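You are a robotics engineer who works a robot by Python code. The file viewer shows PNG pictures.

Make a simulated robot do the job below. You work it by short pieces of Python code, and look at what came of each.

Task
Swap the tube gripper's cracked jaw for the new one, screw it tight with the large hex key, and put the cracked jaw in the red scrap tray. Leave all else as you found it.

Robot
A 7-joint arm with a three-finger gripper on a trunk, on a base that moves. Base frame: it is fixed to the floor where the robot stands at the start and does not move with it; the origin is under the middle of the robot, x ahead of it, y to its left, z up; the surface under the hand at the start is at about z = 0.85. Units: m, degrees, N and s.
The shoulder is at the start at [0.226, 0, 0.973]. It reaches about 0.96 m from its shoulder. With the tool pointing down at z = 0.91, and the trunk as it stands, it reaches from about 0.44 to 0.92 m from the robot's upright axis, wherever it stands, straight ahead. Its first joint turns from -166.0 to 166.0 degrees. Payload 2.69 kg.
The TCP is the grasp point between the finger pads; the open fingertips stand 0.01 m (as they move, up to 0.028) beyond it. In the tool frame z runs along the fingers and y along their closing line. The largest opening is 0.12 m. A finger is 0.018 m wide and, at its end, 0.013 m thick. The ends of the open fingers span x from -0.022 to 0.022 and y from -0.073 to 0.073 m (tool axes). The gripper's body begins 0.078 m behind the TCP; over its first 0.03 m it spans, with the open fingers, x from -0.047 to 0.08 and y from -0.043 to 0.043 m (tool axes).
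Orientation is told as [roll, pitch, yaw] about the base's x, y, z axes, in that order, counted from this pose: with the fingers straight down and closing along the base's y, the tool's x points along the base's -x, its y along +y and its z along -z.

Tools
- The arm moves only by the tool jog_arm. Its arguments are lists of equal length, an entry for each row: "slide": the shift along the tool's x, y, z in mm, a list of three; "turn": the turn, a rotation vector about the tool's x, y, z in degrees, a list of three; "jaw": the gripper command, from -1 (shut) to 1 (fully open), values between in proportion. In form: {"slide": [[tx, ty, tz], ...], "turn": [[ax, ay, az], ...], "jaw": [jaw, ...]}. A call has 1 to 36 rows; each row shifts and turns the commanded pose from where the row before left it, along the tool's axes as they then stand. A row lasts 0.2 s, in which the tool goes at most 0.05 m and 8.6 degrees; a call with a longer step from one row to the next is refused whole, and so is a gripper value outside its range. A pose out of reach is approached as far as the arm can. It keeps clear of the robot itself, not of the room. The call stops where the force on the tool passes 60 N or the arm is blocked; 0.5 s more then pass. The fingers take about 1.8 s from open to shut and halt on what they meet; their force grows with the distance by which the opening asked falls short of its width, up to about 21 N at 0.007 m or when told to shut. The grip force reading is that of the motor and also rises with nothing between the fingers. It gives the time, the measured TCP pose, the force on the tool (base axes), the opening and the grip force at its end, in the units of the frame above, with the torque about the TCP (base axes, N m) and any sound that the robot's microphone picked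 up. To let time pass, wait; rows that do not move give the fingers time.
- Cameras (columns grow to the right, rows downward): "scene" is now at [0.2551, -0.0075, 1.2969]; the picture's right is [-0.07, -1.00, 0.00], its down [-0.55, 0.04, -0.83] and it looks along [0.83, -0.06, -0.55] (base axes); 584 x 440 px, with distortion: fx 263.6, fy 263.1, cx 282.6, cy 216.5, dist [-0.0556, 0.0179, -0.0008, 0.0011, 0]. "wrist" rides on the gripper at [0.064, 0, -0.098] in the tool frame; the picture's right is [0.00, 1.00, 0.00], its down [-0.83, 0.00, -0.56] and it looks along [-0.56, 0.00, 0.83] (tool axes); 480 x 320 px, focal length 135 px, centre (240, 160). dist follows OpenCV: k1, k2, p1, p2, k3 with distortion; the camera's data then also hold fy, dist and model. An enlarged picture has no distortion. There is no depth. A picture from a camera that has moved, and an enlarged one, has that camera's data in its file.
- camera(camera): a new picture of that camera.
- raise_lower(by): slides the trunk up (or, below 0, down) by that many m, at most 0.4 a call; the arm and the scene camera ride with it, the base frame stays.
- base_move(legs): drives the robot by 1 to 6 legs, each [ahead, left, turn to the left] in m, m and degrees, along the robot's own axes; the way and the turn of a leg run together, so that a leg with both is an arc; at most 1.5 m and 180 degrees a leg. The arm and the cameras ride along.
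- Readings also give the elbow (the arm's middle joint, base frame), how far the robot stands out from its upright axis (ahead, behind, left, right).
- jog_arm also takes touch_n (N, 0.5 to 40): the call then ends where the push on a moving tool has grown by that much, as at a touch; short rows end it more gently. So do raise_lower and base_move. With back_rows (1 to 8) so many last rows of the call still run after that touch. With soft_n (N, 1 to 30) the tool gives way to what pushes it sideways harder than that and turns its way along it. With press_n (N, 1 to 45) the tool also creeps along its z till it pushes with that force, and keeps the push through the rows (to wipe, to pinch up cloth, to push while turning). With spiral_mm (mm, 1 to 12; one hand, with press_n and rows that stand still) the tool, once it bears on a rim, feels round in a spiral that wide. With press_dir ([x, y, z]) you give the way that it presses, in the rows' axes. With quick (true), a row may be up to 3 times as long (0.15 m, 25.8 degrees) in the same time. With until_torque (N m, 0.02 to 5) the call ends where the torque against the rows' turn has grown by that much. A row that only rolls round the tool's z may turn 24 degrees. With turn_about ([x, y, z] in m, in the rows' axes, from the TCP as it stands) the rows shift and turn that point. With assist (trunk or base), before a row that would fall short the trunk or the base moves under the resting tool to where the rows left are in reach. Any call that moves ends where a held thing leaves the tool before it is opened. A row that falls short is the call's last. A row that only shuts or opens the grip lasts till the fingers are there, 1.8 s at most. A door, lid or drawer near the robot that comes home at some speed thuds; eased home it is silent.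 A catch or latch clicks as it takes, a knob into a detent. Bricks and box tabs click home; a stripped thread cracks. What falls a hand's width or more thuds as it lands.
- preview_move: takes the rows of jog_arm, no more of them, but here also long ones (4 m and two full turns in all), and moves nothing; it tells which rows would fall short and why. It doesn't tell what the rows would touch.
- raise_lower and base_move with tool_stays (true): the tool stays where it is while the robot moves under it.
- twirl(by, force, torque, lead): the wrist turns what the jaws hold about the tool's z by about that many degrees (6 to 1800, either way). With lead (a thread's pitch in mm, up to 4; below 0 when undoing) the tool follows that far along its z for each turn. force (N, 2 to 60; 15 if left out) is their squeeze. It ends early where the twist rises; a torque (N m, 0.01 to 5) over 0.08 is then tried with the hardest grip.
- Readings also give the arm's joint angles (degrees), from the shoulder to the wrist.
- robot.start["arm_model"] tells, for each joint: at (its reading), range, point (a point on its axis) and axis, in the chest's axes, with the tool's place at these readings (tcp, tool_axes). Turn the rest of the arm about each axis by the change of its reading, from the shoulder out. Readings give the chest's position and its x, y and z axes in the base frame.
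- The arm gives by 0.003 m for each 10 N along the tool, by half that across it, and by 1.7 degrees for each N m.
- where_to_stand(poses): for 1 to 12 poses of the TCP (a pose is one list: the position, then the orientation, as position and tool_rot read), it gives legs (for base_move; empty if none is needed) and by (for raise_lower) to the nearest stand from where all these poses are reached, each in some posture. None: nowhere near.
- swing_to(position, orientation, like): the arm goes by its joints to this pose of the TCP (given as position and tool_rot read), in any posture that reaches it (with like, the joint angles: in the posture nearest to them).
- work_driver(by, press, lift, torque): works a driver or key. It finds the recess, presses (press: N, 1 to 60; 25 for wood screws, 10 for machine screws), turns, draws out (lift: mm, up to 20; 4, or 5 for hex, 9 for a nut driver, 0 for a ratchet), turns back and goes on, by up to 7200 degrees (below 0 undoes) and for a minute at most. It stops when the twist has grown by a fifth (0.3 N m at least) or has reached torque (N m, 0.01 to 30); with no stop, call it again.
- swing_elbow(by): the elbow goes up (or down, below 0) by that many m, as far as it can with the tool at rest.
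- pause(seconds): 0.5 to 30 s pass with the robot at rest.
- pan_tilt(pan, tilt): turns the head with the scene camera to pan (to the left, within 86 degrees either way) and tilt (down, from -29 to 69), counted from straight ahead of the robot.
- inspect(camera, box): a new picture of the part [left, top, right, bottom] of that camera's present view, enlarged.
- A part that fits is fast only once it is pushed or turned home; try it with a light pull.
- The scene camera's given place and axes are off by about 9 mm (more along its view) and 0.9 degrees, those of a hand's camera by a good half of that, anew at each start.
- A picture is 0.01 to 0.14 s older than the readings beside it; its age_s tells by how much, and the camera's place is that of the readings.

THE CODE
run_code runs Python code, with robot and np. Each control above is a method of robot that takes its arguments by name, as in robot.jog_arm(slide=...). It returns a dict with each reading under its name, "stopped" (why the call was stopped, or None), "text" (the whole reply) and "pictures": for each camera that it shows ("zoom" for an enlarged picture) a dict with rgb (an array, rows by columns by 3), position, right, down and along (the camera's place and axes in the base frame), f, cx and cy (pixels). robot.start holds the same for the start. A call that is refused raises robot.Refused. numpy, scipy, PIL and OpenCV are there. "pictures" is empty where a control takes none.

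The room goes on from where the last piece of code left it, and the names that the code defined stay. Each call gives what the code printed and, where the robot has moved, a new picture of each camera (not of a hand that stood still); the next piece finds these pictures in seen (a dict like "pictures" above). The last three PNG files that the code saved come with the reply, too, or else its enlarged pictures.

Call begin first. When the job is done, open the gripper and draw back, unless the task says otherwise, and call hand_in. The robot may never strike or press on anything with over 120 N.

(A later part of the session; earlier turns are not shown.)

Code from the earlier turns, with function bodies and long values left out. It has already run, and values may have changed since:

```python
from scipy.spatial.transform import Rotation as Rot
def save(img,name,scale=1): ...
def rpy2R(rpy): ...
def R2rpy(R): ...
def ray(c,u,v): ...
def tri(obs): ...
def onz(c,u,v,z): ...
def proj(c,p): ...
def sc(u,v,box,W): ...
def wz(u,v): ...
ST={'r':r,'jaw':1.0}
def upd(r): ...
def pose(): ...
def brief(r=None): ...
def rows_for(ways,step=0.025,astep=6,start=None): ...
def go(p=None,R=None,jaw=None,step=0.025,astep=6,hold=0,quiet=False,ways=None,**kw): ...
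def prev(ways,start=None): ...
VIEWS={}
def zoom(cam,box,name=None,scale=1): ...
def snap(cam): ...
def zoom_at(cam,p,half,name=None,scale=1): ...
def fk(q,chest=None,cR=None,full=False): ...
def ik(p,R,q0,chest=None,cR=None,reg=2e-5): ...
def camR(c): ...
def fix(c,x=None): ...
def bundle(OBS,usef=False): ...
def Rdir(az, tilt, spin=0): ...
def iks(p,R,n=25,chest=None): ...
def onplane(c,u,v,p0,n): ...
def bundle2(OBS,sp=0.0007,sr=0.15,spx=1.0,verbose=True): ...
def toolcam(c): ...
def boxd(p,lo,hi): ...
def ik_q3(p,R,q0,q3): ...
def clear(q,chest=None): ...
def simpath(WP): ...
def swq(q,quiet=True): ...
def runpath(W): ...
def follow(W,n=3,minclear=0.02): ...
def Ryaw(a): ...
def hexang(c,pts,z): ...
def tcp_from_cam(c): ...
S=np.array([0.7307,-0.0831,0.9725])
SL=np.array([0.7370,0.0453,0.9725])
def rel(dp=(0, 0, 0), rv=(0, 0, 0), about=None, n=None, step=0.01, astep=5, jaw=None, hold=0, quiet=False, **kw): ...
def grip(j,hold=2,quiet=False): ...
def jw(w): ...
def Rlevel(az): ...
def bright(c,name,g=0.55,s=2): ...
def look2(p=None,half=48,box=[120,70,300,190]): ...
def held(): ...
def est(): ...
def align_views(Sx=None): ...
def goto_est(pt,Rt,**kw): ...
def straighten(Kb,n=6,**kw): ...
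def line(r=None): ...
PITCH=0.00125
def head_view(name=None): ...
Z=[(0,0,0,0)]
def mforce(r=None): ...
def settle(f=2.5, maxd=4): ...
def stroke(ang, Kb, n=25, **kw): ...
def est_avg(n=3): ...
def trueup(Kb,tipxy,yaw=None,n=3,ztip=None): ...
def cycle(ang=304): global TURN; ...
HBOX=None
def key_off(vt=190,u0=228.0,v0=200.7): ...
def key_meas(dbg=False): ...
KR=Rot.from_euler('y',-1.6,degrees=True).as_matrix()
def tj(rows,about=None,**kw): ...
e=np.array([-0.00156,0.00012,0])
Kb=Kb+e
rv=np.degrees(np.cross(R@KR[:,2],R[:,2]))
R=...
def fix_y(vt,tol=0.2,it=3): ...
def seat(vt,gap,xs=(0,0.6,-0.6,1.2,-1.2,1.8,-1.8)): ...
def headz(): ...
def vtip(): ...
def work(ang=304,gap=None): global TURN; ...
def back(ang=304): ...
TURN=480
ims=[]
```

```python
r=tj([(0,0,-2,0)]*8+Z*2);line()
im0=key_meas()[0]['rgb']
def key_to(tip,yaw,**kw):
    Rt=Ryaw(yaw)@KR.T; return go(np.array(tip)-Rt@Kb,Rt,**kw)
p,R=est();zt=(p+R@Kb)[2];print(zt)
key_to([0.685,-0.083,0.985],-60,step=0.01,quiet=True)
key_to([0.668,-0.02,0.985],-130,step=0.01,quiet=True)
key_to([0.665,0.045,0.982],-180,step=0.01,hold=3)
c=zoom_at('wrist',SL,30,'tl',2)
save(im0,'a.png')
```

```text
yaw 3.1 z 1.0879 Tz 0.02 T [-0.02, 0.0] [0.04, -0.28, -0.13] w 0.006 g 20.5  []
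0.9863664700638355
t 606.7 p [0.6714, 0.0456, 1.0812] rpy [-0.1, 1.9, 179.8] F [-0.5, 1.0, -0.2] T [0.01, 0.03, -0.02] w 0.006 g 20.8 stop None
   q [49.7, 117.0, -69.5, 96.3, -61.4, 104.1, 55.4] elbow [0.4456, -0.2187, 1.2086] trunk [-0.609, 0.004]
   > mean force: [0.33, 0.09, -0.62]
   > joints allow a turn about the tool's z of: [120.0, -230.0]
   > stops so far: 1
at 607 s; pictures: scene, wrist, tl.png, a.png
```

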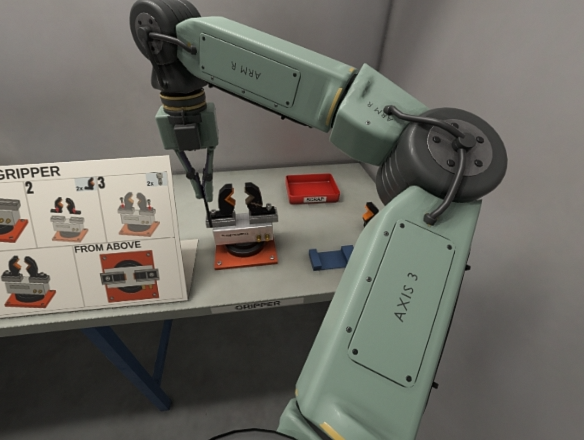

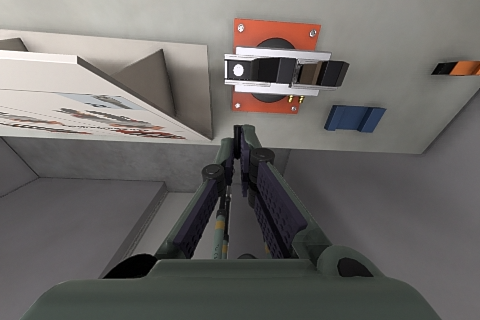

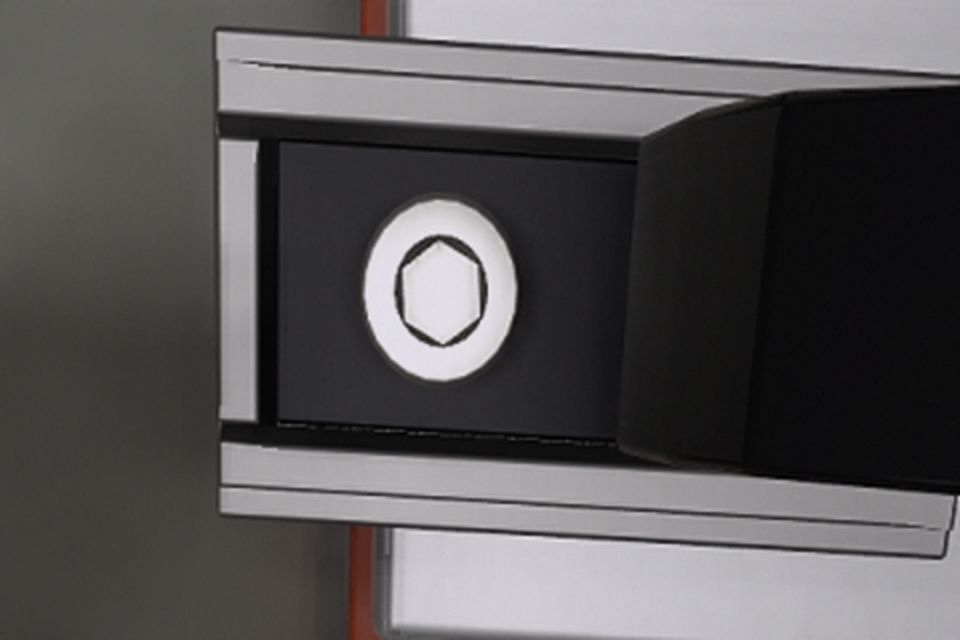

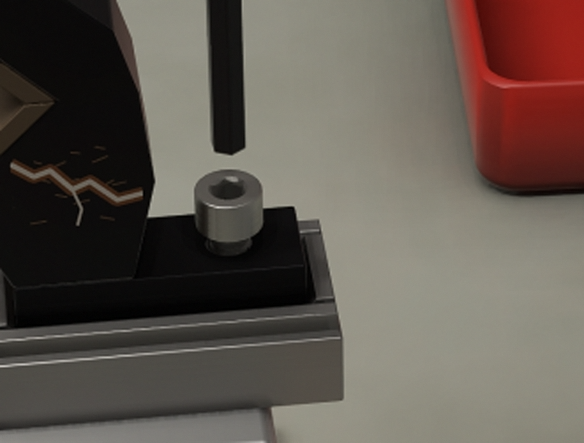

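```python
m,aL,rr=hexang(fix(VIEWS['tl']),[(439,238),(477,264),(481,320),(443,346),(404,320),(401,264)],0.972);print(m,aL,rr)
SL=np.array([0.7369,0.0453,0.9725])
key_to([0.70,0.0453,0.98],180+aL,step=0.01,quiet=True)
key_to(SL+[0,0,0.004],180+aL,step=0.005,hold=3,touch_n=4)
p,R=est();print(p+R@Kb)
c=zoom_at('scene',SL+[0,0,0.012],24,'a',1.5)
c=zoom('wrist',[207,108,267,148],'b',2)
print(proj(toolcam(c),Kb)*2)
```

```text
[0.7382 0.0454 0.972 ] 1.8058616375818672 [3.6081 3.4699 3.7464 3.6488 3.535  3.7021]
t 610.3 p [0.7448, 0.0466, 1.0788] rpy [0.0, 1.6, -178.4] F [0.5, 1.3, -0.3] T [-0.01, 0.03, -0.01] w 0.006 g 21.1 stop None
   q [40.5, 115.9, -76.1, 80.6, -66.7, 105.4, 44.8] elbow [0.481, -0.1811, 1.1973] trunk [-0.609, 0.004]
   > mean force: [0.45, 0.18, -0.19]
   > joints allow a turn about the tool's z of: [130.0, -220.0]
   > stops so far: 1
[0.7389 0.0458 0.9776]
[493.7754 302.5066]
at 610 s; pictures: scene, wrist, a.png, b.png
```

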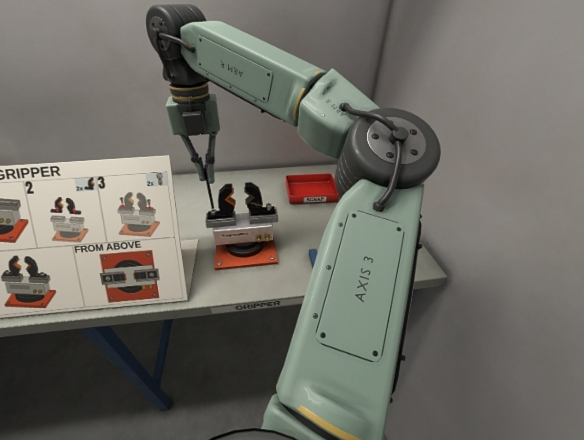

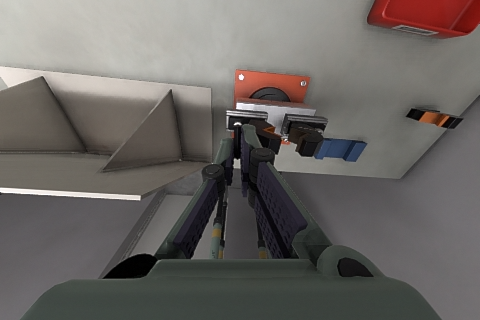

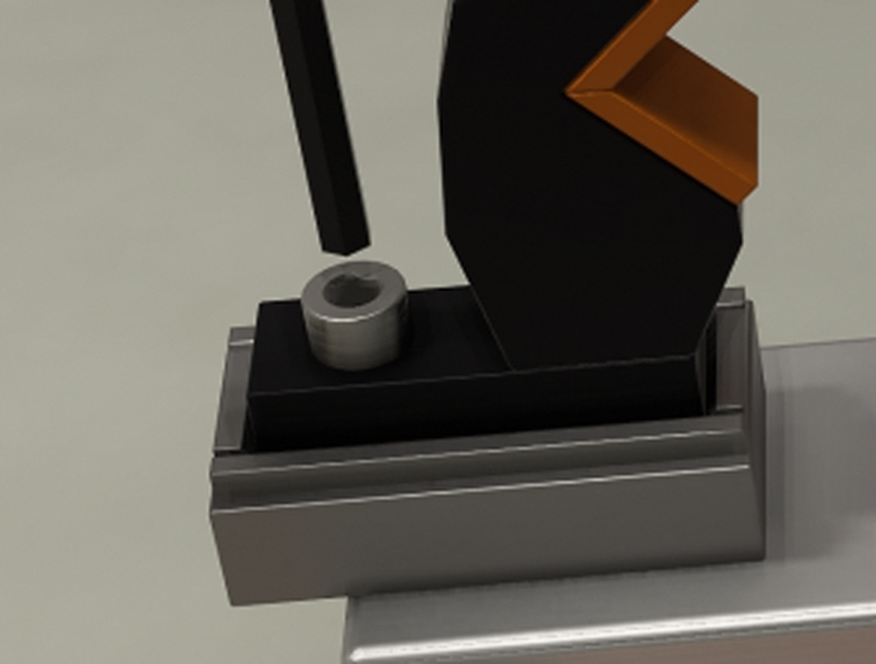

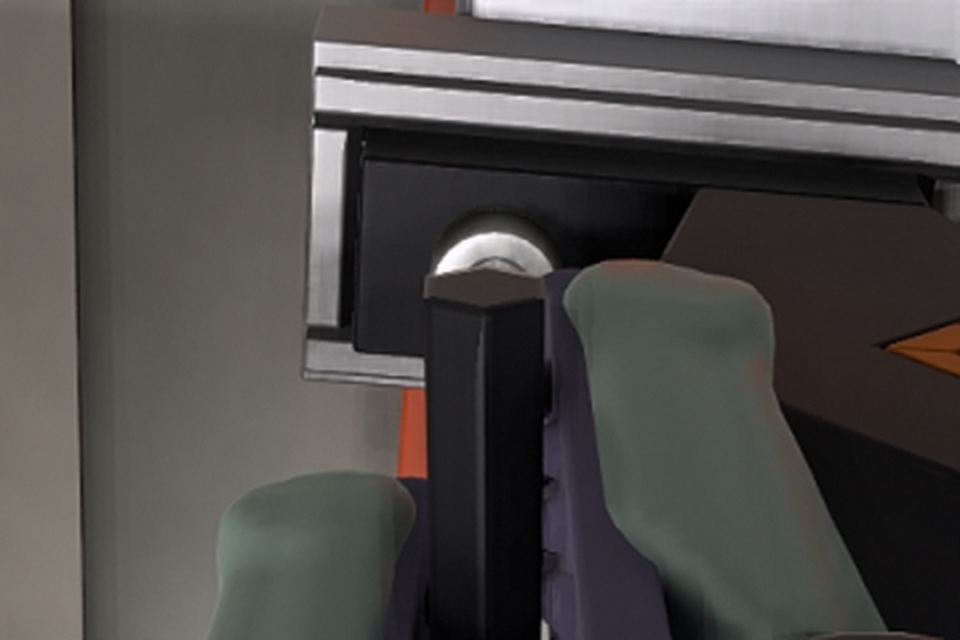

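```python
def seat_blind(gap,offs=((0,0),(-0.6,0),(0.6,0),(0,0.6),(0,-0.6),(-1.2,0),(1.2,0))):
    cur=np.zeros(2)
    for k,o in enumerate(offs):
        d=(np.array(o)-cur)/1000;cur=np.array(o)
        if k: rel([d[0],d[1],0],n=1,hold=3,quiet=True)
        n=int(np.ceil((gap+3.0)/0.5))
        r=tj([(0,0,0.5,0)]*n+Z*3,touch_n=3.5); f=mforce(r)[2]
        if not r['stopped'] and f<1.8: return k,o
        if not r['stopped']: tj([(0,0,-(n*0.5)/2,0)]*2+Z)
        else: tj([(0,0,-1.5,0)]+Z*2); gap=1.8
    rel([-cur[0]/1000,-cur[1]/1000,0],n=1,hold=3,quiet=True)
    return None
rel([-0.001,0.0001,-0.002],n=2,hold=3,quiet=True)
o=seat_blind(3.0);print(o)
if o is not None:
    tj([(0,0,0.6,0)]*2); print(settle(2.0)); p,R=est();print(p+R@Kb);line()
c=zoom_at('scene',SL+[0,0,0.012],24,'a',1)
```

```text
(0, (0, 0))
(2.6545454545454548, np.float64(1.31))
[0.7371 0.0451 0.9658]
yaw -178.3 z 1.0658 Tz 0.03 T [0.0, -0.02] [0.05, -0.04, 1.31] w 0.006 g 20.2  []
at 621 s; pictures: scene, wrist, a.png
```

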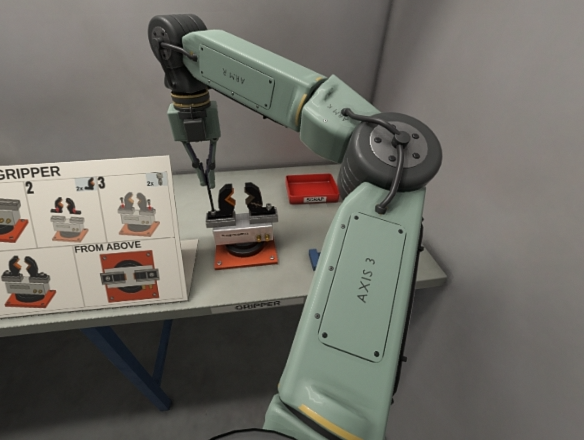

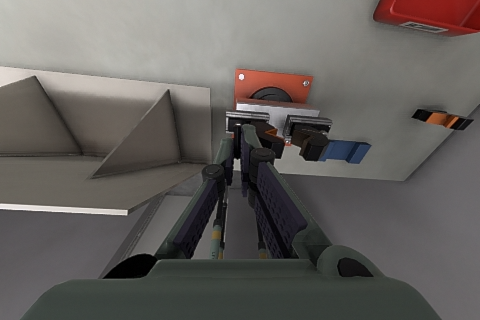

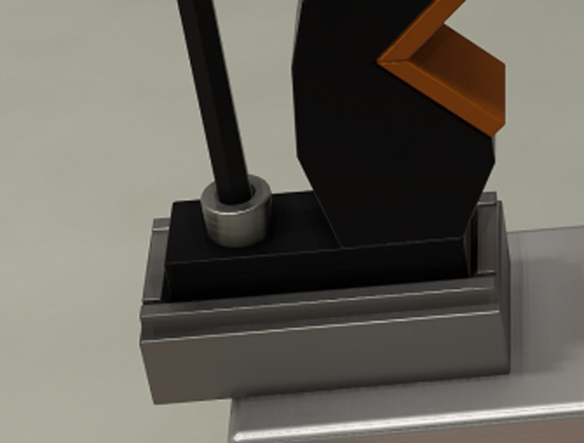

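```python
rel([0,0,0],[0,2.3,0],about=Kb,n=4,hold=3,quiet=True);line()
grip(jw(0.011),4,quiet=True);grip(jw(0.022),3,quiet=True)
r=upd(robot.pause(seconds=2))
r=rel([0,0,0.042],step=0.005,hold=2)
c=zoom_at('scene',SL+[0,-0.04,0.06],60,'a',1.5)
```

```text
yaw -178.3 z 1.0665 Tz 0.0 T [-0.01, 0.06] [-0.83, -0.25, 0.16] w 0.006 g 19.9  []
t 629.3 p [0.7467, 0.0463, 1.1077] rpy [-0.1, -0.7, -178.2] F [0.1, -0.6, 0.3] T [-0.02, 0.0, -0.01] w 0.022 g 0.0 stop None
   q [37.1, 118.2, -76.4, 73.2, -64.9, 110.1, 42.2] elbow [0.4868, -0.1629, 1.2091] trunk [-0.609, 0.004]
   > mean force: [0.25, -0.01, 0.64]
   > joints allow a turn about the tool's z of: [130.0, -210.0]
   > stops so far: 1
at 629 s; pictures: scene, wrist, a.png
```

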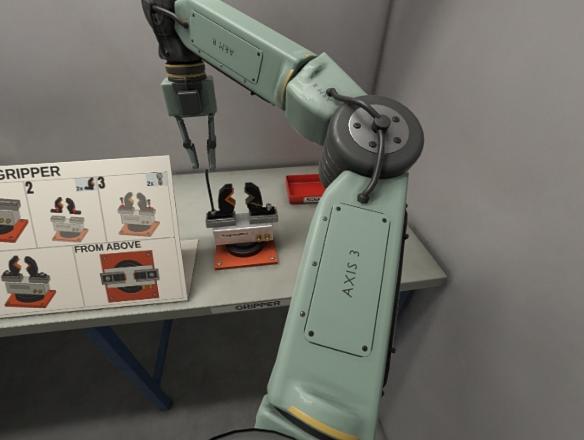

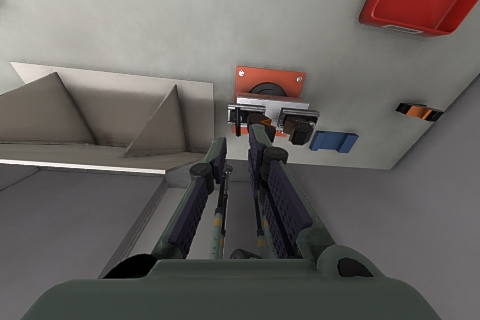

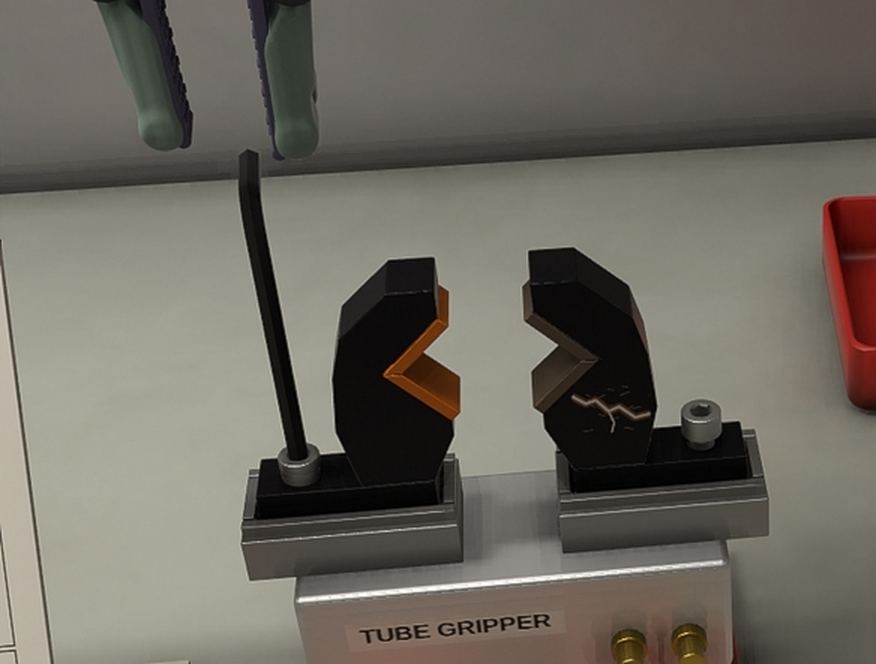

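```python
KR=np.eye(3)
go([0.74,-0.10,1.11],Ryaw(140),jaw=jw(0.06),quiet=True)
go([0.76,-0.30,1.03],Ryaw(88),hold=3)
c=zoom_at('wrist',[0.75,-0.37,0.89],60,'n1',2)
go([0.72,-0.33,1.02],Ryaw(170),hold=3,quiet=True)
c=zoom_at('wrist',[0.75,-0.37,0.89],60,'n2',2)
go([0.76,-0.27,1.03],Ryaw(180),hold=3,quiet=True)
c=snap('wrist');VIEWS['tray']=c;save(c['rgb'],'tray.png',2)
```

```text
t 633.8 p [0.7591, -0.2998, 1.0285] rpy [-0.2, 0.3, 88.1] F [0.2, 0.0, -0.1] T [0.04, -0.02, 0.01] w 0.0599 g 0.1 stop None
   q [60.2, 113.8, -89.9, 58.6, -69.8, 102.1, 92.4] elbow [0.4098, -0.2683, 1.178] trunk [-0.609, 0.004]
   > mean force: [0.25, -0.25, 0.15]
   > joints allow a turn about the tool's z of: [80.0, -260.0]
   > stops so far: 1
at 639 s; pictures: scene, wrist, n1.png, n2.png, tray.png
```

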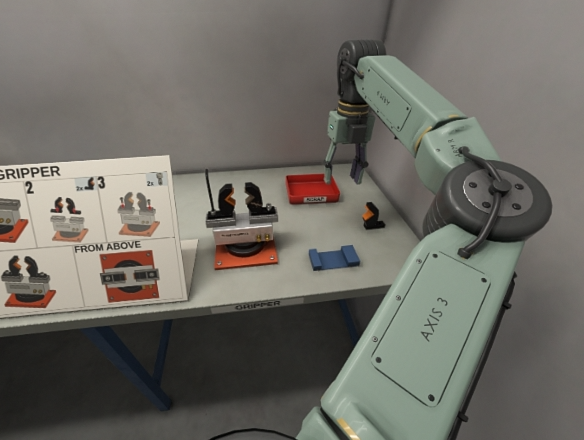

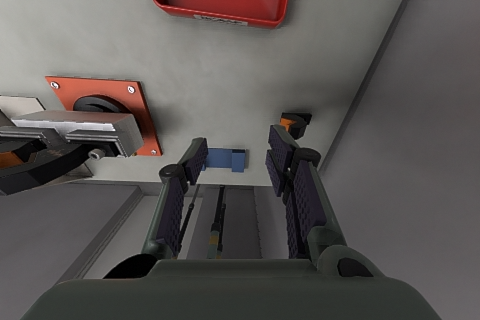

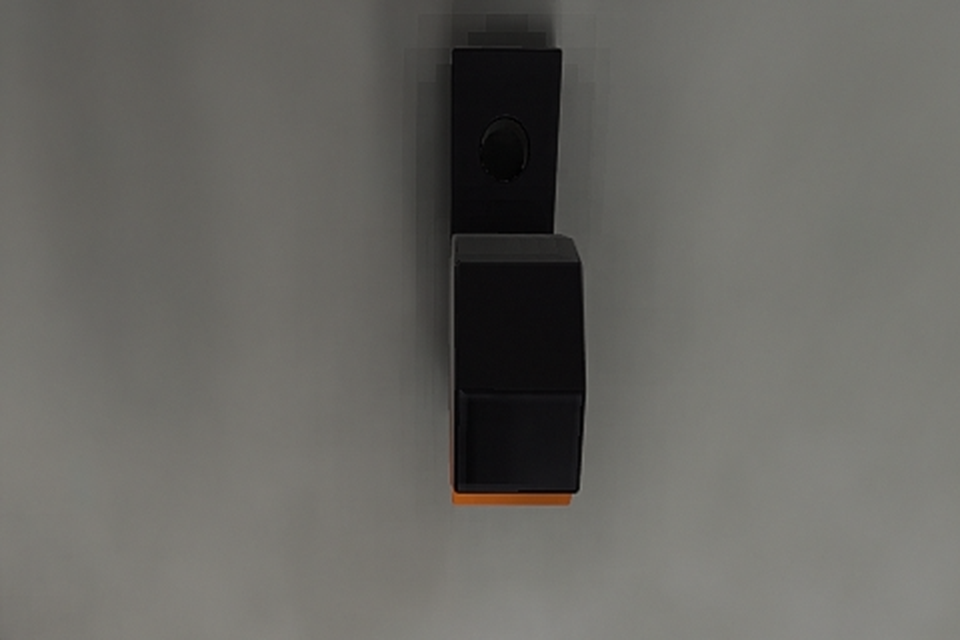

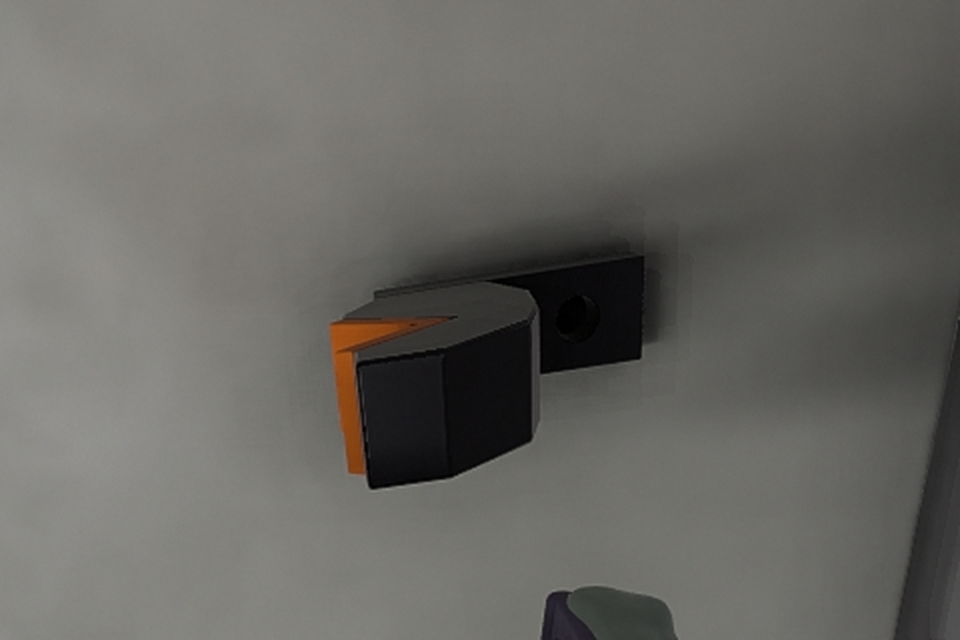

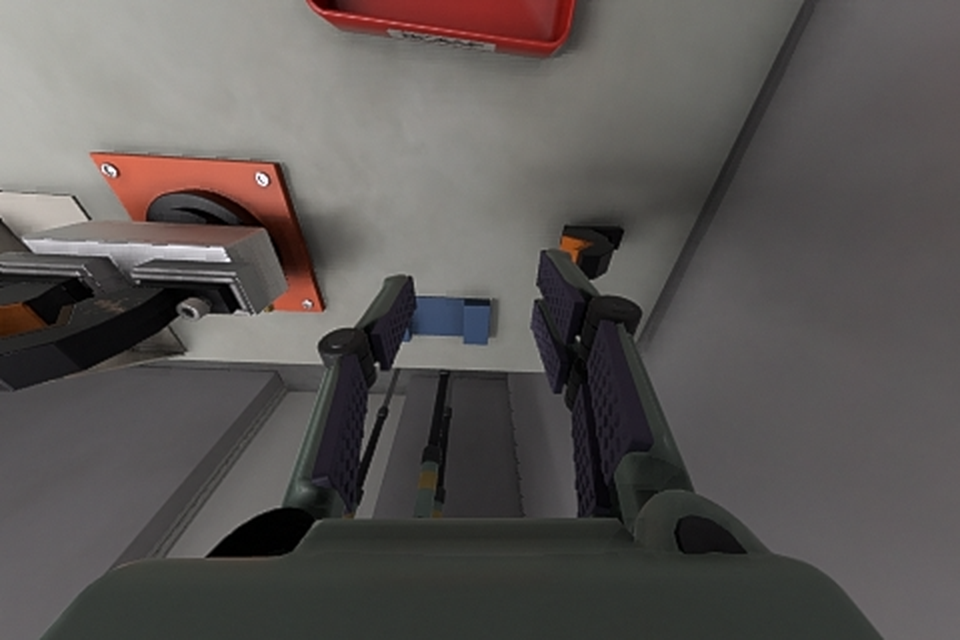

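```python
n1,n2=fix(VIEWS['n1']),fix(VIEWS['n2'])
NJ={}
for k,(a,b) in dict(hole=((504,148),(577,318)),ob=((456,391),(443,350)),of=((583,392),(451,477)),ib=((455,492),(356,362)),iff=((580,491),(369,489)),fb=((453,48),(644,256)),ff=((562,48),(641,358))).items():
    NJ[k],e=tri([(n1,a[0]/2,a[1]/2),(n2,b[0]/2,b[1]/2)]);print(k,NJ[k],e.round(1))
d=(NJ['ib']+NJ['iff']-NJ['fb']-NJ['ff'])[:2];NAZ=np.degrees(np.arctan2(d[1],d[0]));print(NAZ,np.linalg.norm(d)/2)
c=fix(VIEWS['tray']);print(onz(c,325/2,22/2,0.85),onz(c,555/2,57/2,0.85))
GAZ=87.2; eu=np.array([np.cos(np.radians(GAZ)),np.sin(np.radians(GAZ)),0]); en=np.array([eu[1],-eu[0],0])
pj=S+eu*0.029+[0,0,0.063]
go([0.74,-0.14,1.10],Ryaw(130),jaw=jw(0.045),quiet=True)
go(pj+[0,0,0.05],Ryaw(GAZ),hold=3)
c=zoom('wrist',[165,50,315,150],'j1',2)
```

```text
hole [ 0.7425 -0.3958  0.8644] [0.4 0.4]
ob [ 0.7531 -0.36    0.9343] [0.5 0.5]
of [ 0.7342 -0.3594  0.9356] [0.5 0.5]
ib [ 0.7535 -0.3465  0.933 ] [0.5 0.5]
iff [ 0.7336 -0.346   0.9321] [0.5 0.5]
fb [ 0.7517 -0.4096  0.8644] [0.4 0.4]
ff [ 0.7324 -0.4091  0.8645] [0.5 0.5]
88.65581155008073 0.06308795206871712
[ 0.89   -0.1636  0.85  ] [ 0.8735 -0.3275  0.85  ]
t 643.1 p [0.7334, -0.0525, 1.0858] rpy [0.1, 0.4, 87.4] F [0.5, -0.1, 0.6] T [0.04, 0.01, -0.01] w 0.0446 g 0.1 stop None
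   q [52.1, 119.2, -78.5, 80.6, -62.3, 104.7, 127.7] elbow [0.4331, -0.2227, 1.2116] trunk [-0.609, 0.004]
   > mean force: [0.05, 0.16, -0.39]
   > joints allow a turn about the tool's z of: [40.0, -300.0]
   > stops so far: 1
at 643 s; pictures: scene, wrist, j1.png
```

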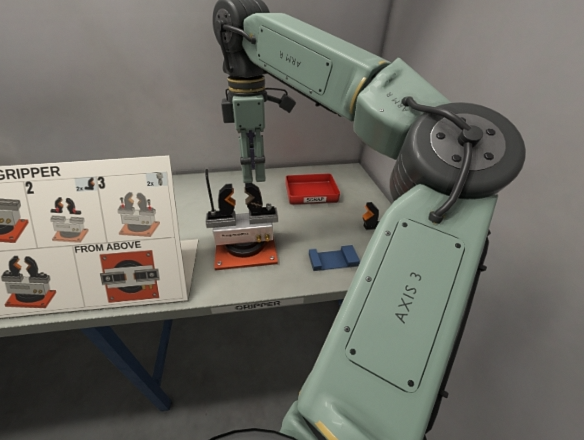

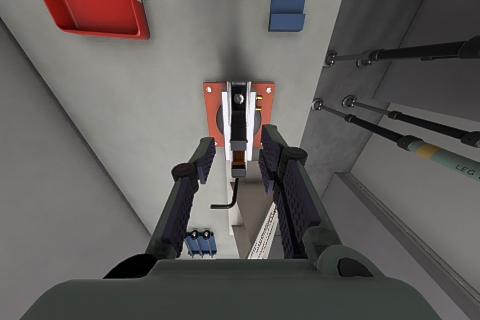

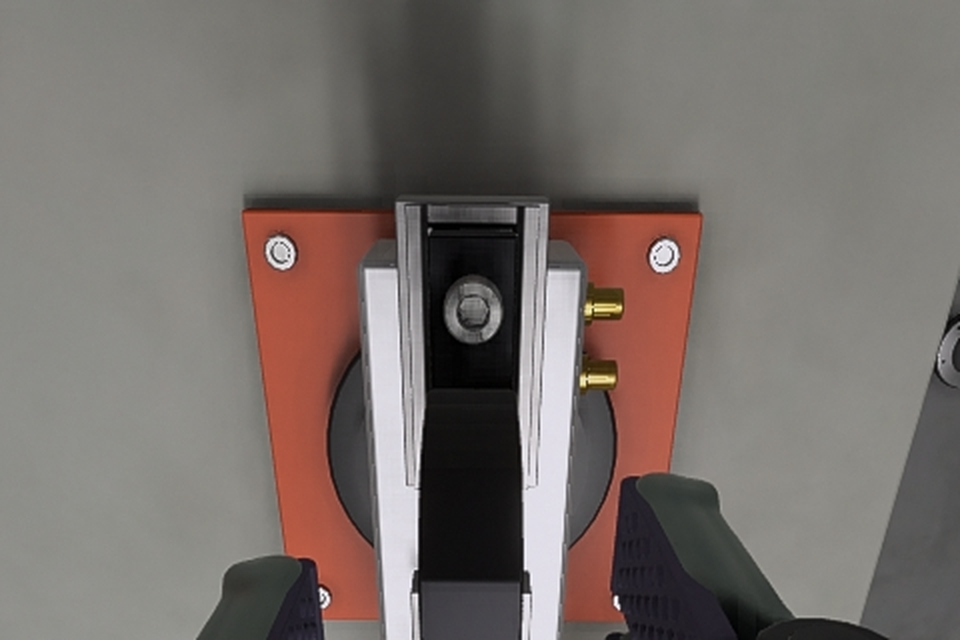

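```python
rel([-0.0016,0,-0.05],[0,0,0],step=0.005,touch_n=4,jaw=jw(0.035),hold=3,quiet=True)
grip(-1,4)
JREF=est(); print(JREF[0],R2rpy(JREF[1]))
c=zoom('wrist',[180,50,300,130],'jref',2)
r=rel([0,0,0.006],step=0.001,touch_n=6,hold=4)
if not r['stopped']:
    r=rel([0,0,0.022],step=0.002,touch_n=6,hold=4)
c=zoom_at('scene',S+[0,0.02,0.02],40,'a',1.5)
```

```text
t 647.5 p [0.7324, -0.0536, 1.0365] rpy [0.0, 0.3, 87.4] F [0.4, -0.5, -0.5] T [0.02, 0.01, -0.03] w 0.0197 g 20.6 stop None
   q [53.9, 116.0, -80.7, 86.7, -64.4, 99.9, 129.8] elbow [0.4325, -0.2408, 1.1943] trunk [-0.609, 0.004]
   > mean force: [-0.02, -0.28, 0.21]
   > joints allow a turn about the tool's z of: [40.0, -300.0]
   > stops so far: 1
[ 0.7321 -0.0534  1.0362] [-0.0574  0.2435 87.3655]
t 649.7 p [0.7316, -0.0539, 1.0405] rpy [0.1, 0.3, 87.4] F [-0.2, 0.0, -4.0] T [0.04, -0.01, 0.02] w 0.0197 g 21.0 stop None
   q [53.8, 116.3, -80.5, 86.3, -64.2, 100.3, 129.6] elbow [0.4332, -0.2369, 1.1966] trunk [-0.609, 0.004]
   > mean force: [0.17, -0.05, -3.75]
   > joints allow a turn about the tool's z of: [40.0, -300.0]
   > stops so far: 1
t 652.9 p [0.7331, -0.052, 1.0631] rpy [0.1, 0.3, 87.4] F [0.0, 0.6, -4.1] T [0.01, -0.04, 0.0] w 0.0197 g 21.2 stop None
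   q [53.1, 118.0, -79.5, 83.6, -62.9, 102.4, 128.6] elbow [0.432, -0.2335, 1.2052] trunk [-0.609, 0.004]
   > mean force: [-0.08, 0.15, -4.32]
   > joints allow a turn about the tool's z of: [40.0, -300.0]
   > stops so far: 1
at 653 s; pictures: scene, wrist, jref.png, a.png
```

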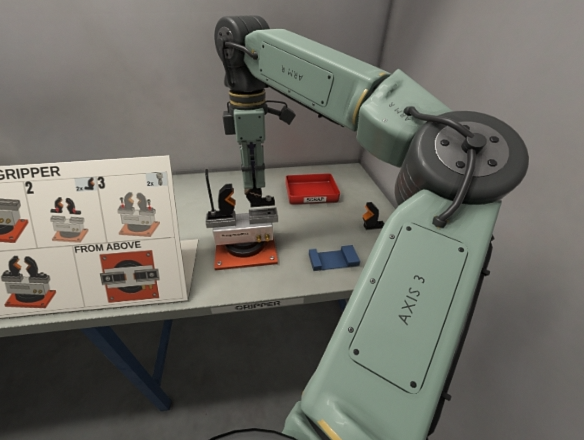

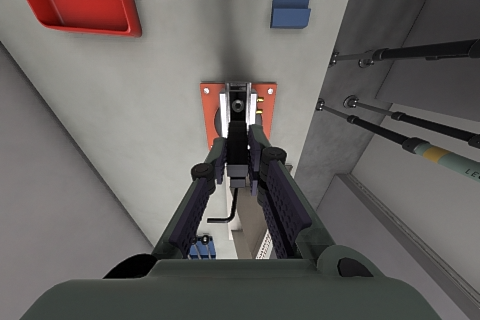

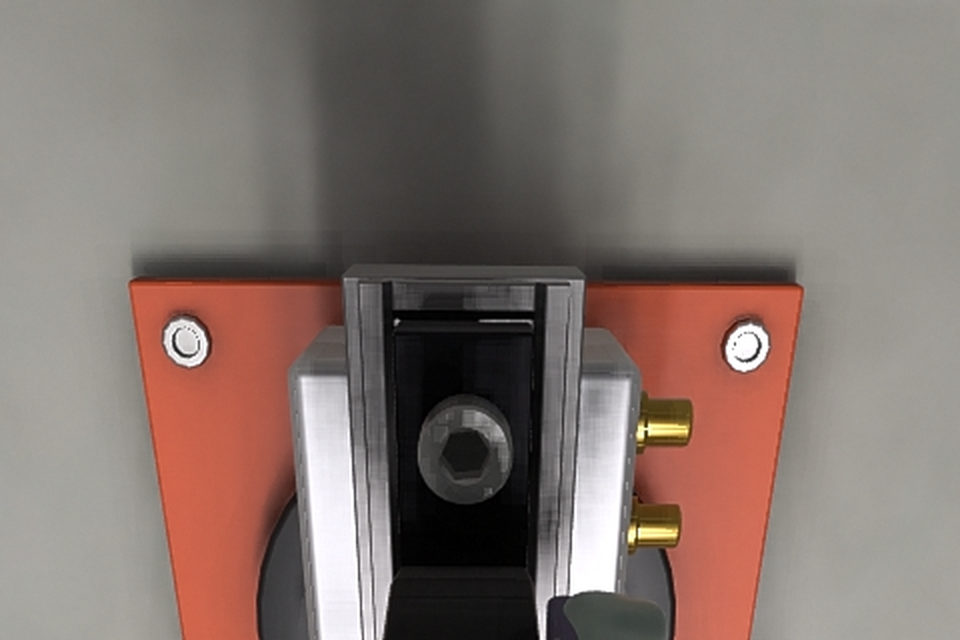

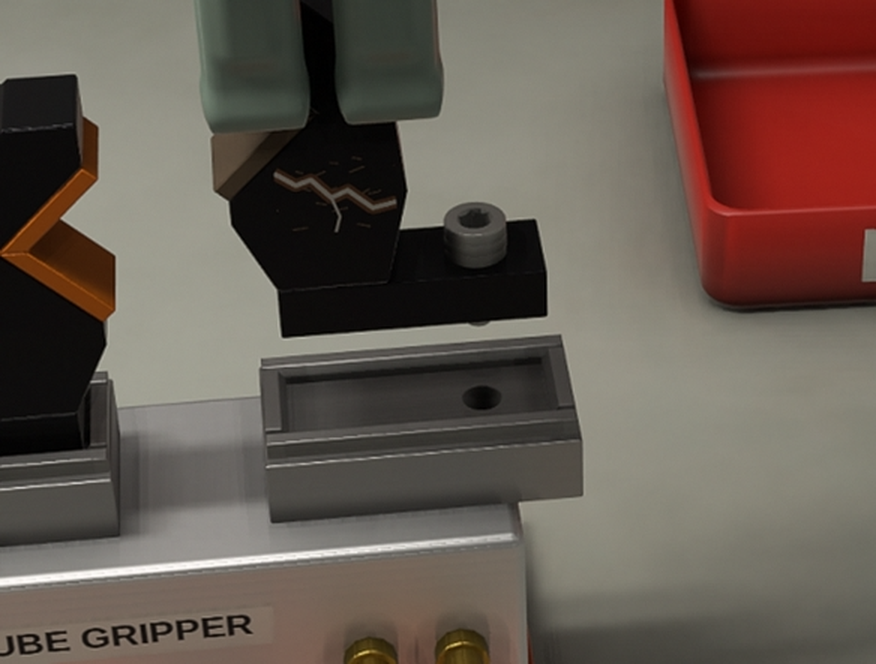

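```python
OH=np.array([0.755,-0.235,0.85])
po=OH+eu*0.029+[0,0,0.0855]
go(ways=[([0.735,-0.06,1.08],Ryaw(GAZ)),([po[0],po[1],1.07],Ryaw(GAZ)),(po+[0,0,0.015],Ryaw(GAZ))],step=0.01,hold=2)
r=rel([0,0,-0.02],step=0.001,touch_n=3.5)
r=rel([0,0,-0.001],hold=4)
c=zoom_at('scene',OH+[0,0.02,0.03],40,'a',1.5)
```

```text
t 659.2 p [0.7563, -0.2084, 0.9482] rpy [0.0, -0.3, 87.4] F [-0.3, -0.2, -5.0] T [0.03, -0.03, -0.01] w 0.0197 g 21.3 stop None
   q [62.4, 106.2, -86.4, 79.6, -74.5, 96.2, 111.2] elbow [0.4029, -0.2921, 1.1354] trunk [-0.609, 0.004]
   > mean force: [0.2, 0.13, -4.43]
   > joints allow a turn about the tool's z of: [60.0, -280.0]
   > stops so far: 1
t 662.9 p [0.7543, -0.2077, 0.9356] rpy [-0.1, -0.2, 87.4] F [0.0, 0.1, -2.1] T [-0.06, 0.01, 0.0] w 0.0197 g 20.7 stop stopped in row 16: the force on the tool changed by as much as was asked; the commanded pose now lies on the row's line, as far along as the tool got
   q [62.6, 105.3, -87.2, 80.6, -75.2, 95.0, 111.7] elbow [0.405, -0.2932, 1.1285] trunk [-0.61, 0.003]
   > joints allow a turn about the tool's z of: [60.0, -280.0]
   > stops so far: 1
   > stopped in row 16: the force on the tool changed by as much as was asked; the commanded pose now lies on the row's line, as far along as the tool got
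t 663.9 p [0.7543, -0.2077, 0.9356] rpy [-0.1, -0.2, 87.4] F [0.3, 0.3, -2.6] T [-0.06, 0.0, -0.02] w 0.0197 g 20.9 stop None
   q [62.6, 105.3, -87.2, 80.6, -75.2, 95.0, 111.7] elbow [0.405, -0.2932, 1.1285] trunk [-0.61, 0.003]
   > mean force: [0.17, 0.21, -2.57]
   > joints allow a turn about the tool's z of: [60.0, -280.0]
   > stops so far: 1
at 664 s; pictures: scene, wrist, a.png
```

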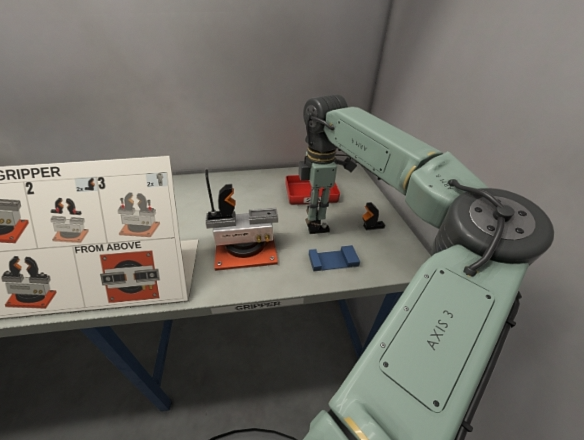

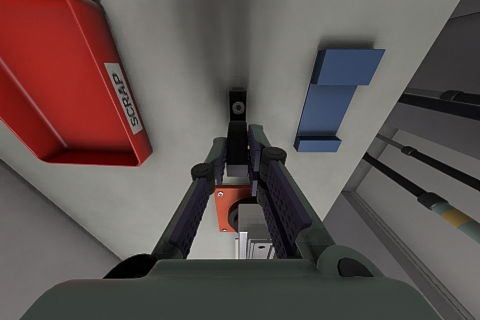

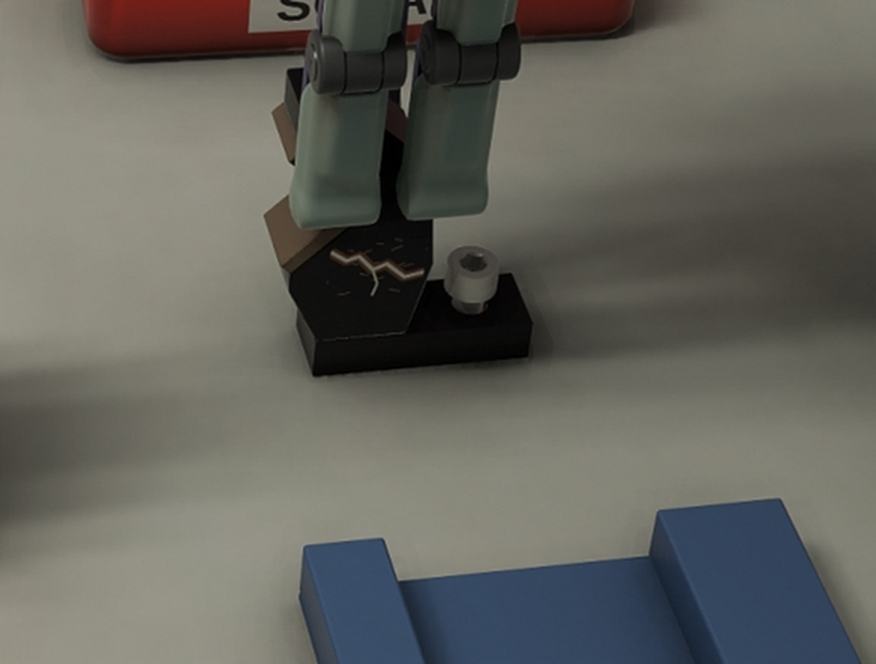

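```python
r=rel([0,0,-0.001],hold=4,quiet=True);line()
OLDP=est()
grip(jw(0.04),3,quiet=True)
rel([0,0,0.05],quiet=True)
NH=np.array([0.7425,-0.3955,0.85]); nu=np.array([np.cos(np.radians(NAZ)),np.sin(np.radians(NAZ)),0])
pn=NH+nu*0.0295+[0,0,0.0855]
go(pn+[0,0,0.045],Ryaw(NAZ),hold=3,step=0.015)
c=zoom('wrist',[165,60,315,160],'j2',2)
```

```text
yaw 87.3 z 0.9353 Tz 0.04 T [-0.11, -0.04] [0.5, 0.36, -0.36] w 0.0197 g 21.2  []
t 670.8 p [0.7423, -0.3648, 0.9772] rpy [0.0, -0.3, 88.4] F [1.0, 0.1, 0.0] T [0.0, 0.0, -0.01] w 0.0401 g 0.0 stop None
   q [64.2, 106.8, -87.9, 56.8, -76.6, 100.8, 85.7] elbow [0.3933, -0.2948, 1.1357] trunk [-0.61, 0.003]
   > mean force: [0.17, -0.24, -0.01]
   > joints allow a turn about the tool's z of: [90.0, -250.0]
   > stops so far: 1
at 671 s; pictures: scene, wrist, j2.png
```

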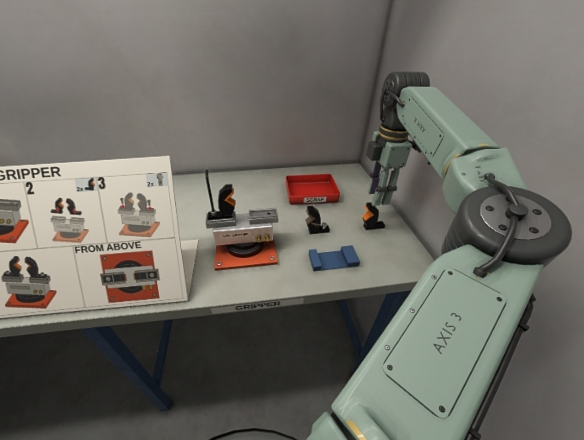

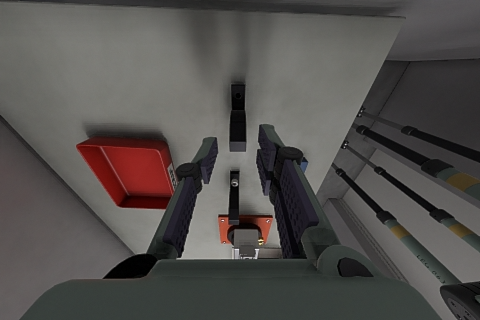

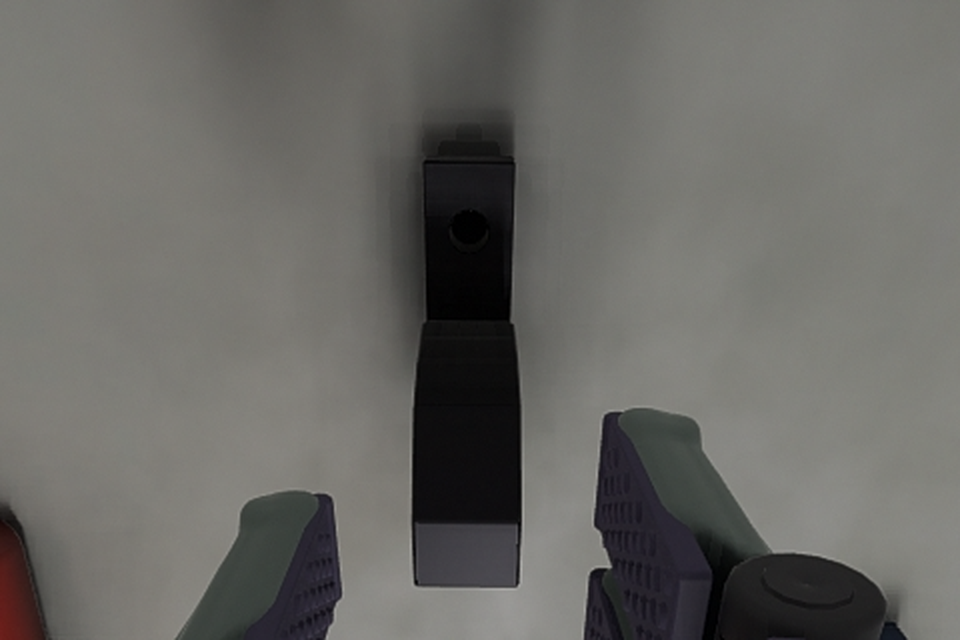

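```python
p,R=est()
rel([-0.0005,0,0.9355-p[2]],step=0.005,touch_n=4,jaw=jw(0.033),hold=3,quiet=True)
grip(-1,4)
NP=est();print(NP[0],R2rpy(NP[1]))
c=zoom('wrist',[180,50,300,130],'nref',2)
r=rel([0,0,0.02],step=0.004,hold=3,quiet=True);line()
if held():
    go(ways=[([0.742,-0.34,1.06],Ryaw(GAZ)),([0.733,-0.07,1.07],Ryaw(GAZ))],step=0.012,quiet=True)
    go(JREF[0]+[0,0,0.012],Ryaw(GAZ+0.1),step=0.005,hold=3,touch_n=4)
    c=zoom('wrist',[180,50,300,130],'a',2)
    c=zoom_at('scene',S+[0,0.02,0.0],32,'b',1.5)
```

```text
t 674.8 p [0.7429, -0.3661, 0.9377] rpy [0.0, -0.2, 88.4] F [0.5, 0.6, 0.1] T [0.02, -0.01, -0.03] w 0.0199 g 21.0 stop None
   q [66.0, 103.8, -89.3, 60.9, -78.0, 97.2, 87.3] elbow [0.3882, -0.3054, 1.1201] trunk [-0.61, 0.003]
   > mean force: [0.33, 0.11, 0.27]
   > joints allow a turn about the tool's z of: [80.0, -260.0]
   > stops so far: 1
[ 0.7429 -0.3655  0.9378] [-0.0077 -0.2626 88.4226]
yaw 88.4 z 0.9557 Tz -0.03 T [-0.03, 0.01] [-0.03, -0.44, -4.14] w 0.0199 g 20.8  []
t 685.2 p [0.7326, -0.0537, 1.0487] rpy [0.1, -0.3, 86.9] F [1.1, -0.4, -3.7] T [0.03, 0.02, -0.02] w 0.0199 g 20.7 stop None
   q [53.8, 117.3, -80.6, 85.2, -62.9, 100.4, 129.4] elbow [0.4308, -0.2343, 1.2034] trunk [-0.61, 0.003]
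   > mean force: [0.25, -0.04, -4.61]
   > joints allow a turn about the tool's z of: [40.0, -300.0]
   > stops so far: 1
at 685 s; pictures: scene, wrist, nref.png, a.png, b.png
```

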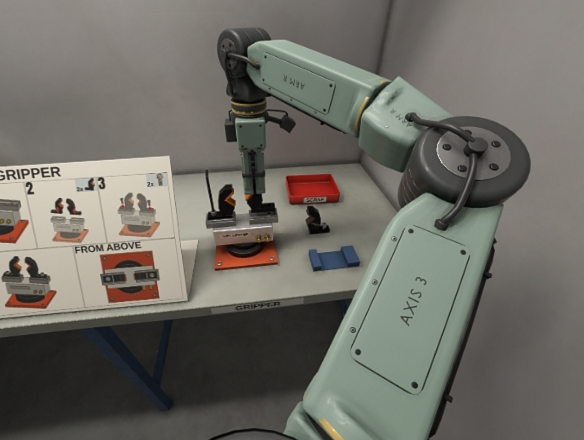

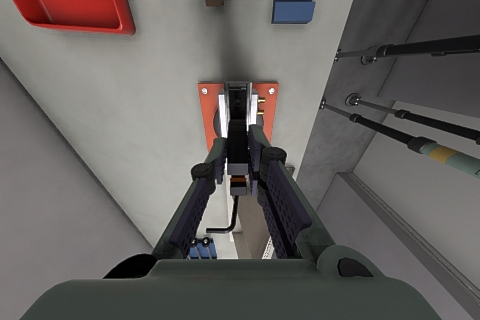

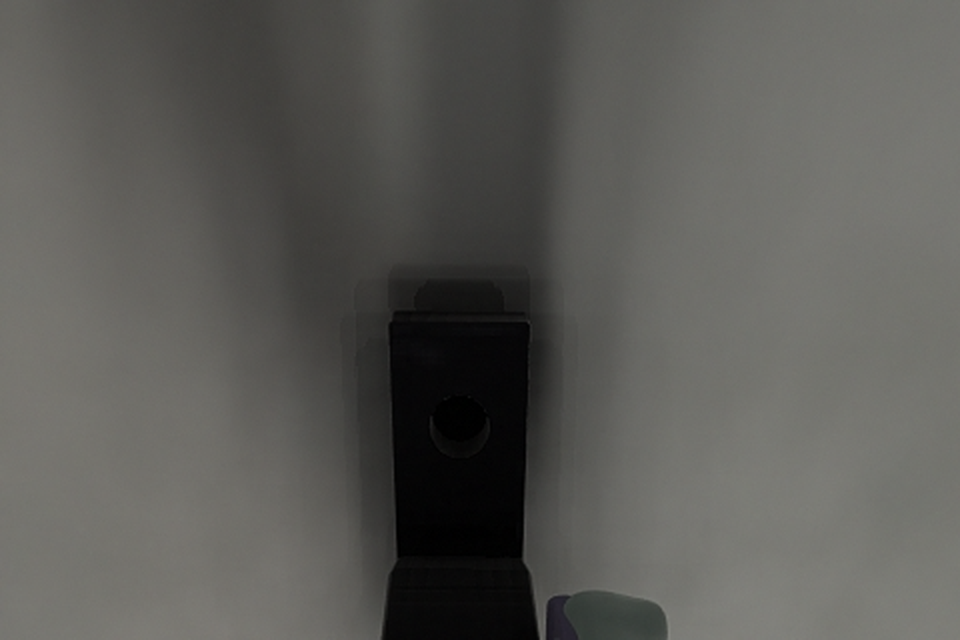

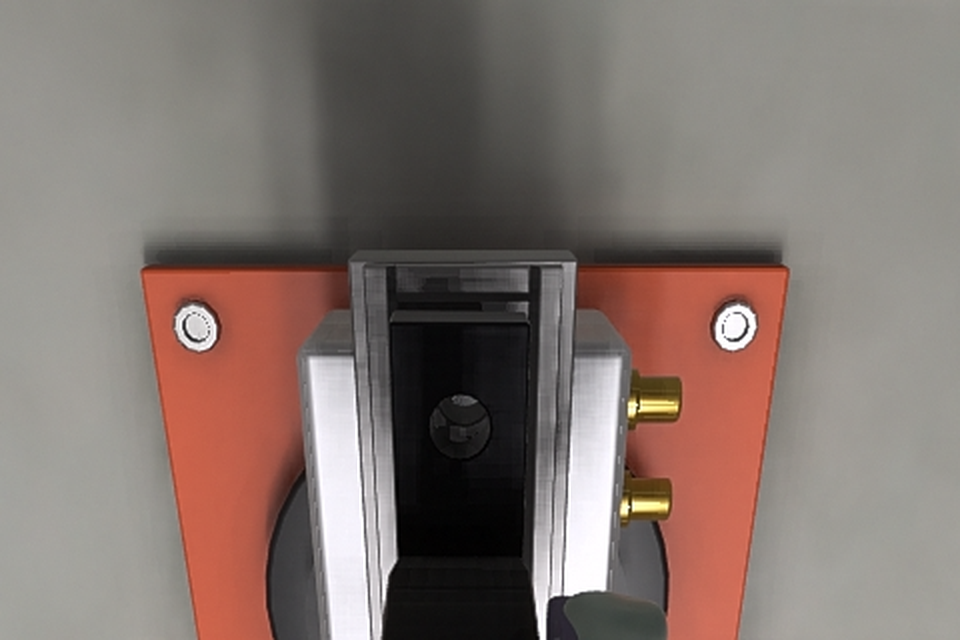

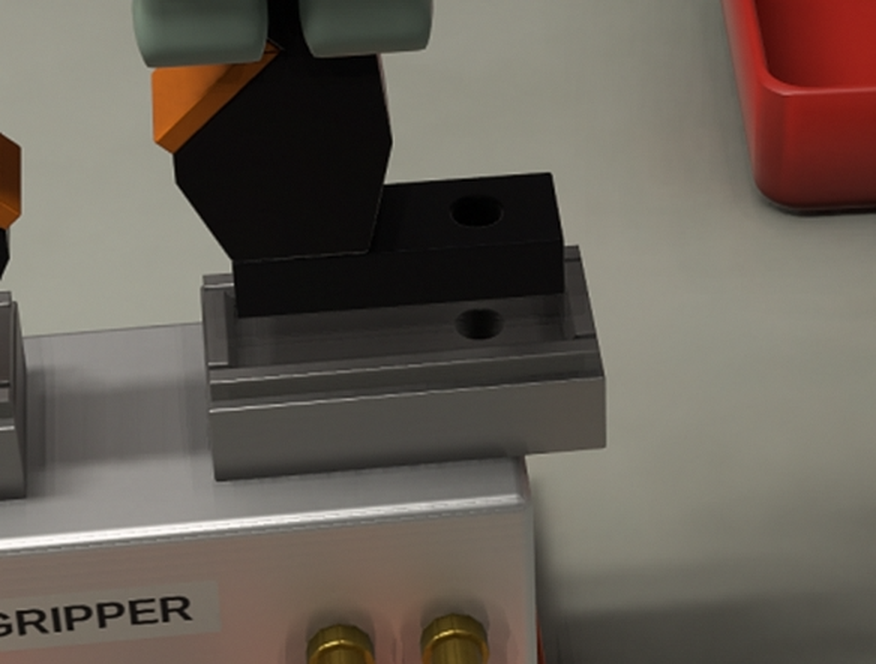

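```python
rel([-0.0004,0.0004,-0.003],n=2,hold=2,quiet=True)
r=rel([0,0,-0.012],step=0.0006,touch_n=5)
r=rel([0,0,-0.0012],hold=4)
c=zoom('wrist',[195,70,285,130],'a',2);bright(c,'a.png',0.6)
c=zoom_at('scene',S+[0,0.02,0.0],32,'b',1.5)
```

```text
t 690.5 p [0.7314, -0.0516, 1.0384] rpy [-0.2, -0.2, 86.9] F [-1.1, -0.2, -2.5] T [0.03, 0.06, 0.01] w 0.0199 g 20.4 stop stopped in row 20: the force on the tool changed by as much as was asked; the commanded pose now lies on the row's line, as far along as the tool got
   q [54.3, 116.6, -81.1, 86.9, -63.5, 99.0, 130.0] elbow [0.4312, -0.2411, 1.1984] trunk [-0.611, 0.003]
   > joints allow a turn about the tool's z of: [40.0, -300.0]
   > stops so far: 1
   > stopped in row 20: the force on the tool changed by as much as was asked; the commanded pose now lies on the row's line, as far along as the tool got
t 691.6 p [0.7314, -0.0516, 1.0384] rpy [-0.2, -0.2, 86.9] F [0.7, 0.8, 0.0] T [0.01, 0.05, -0.02] w 0.0199 g 21.6 stop None
   q [54.3, 116.6, -81.1, 87.0, -63.6, 99.0, 130.0] elbow [0.4312, -0.2411, 1.1984] trunk [-0.611, 0.003]
   > mean force: [-0.08, -0.21, -0.34]
   > joints allow a turn about the tool's z of: [40.0, -300.0]
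   > stops so far: 1
at 692 s; pictures: scene, wrist, a.png, b.png
```

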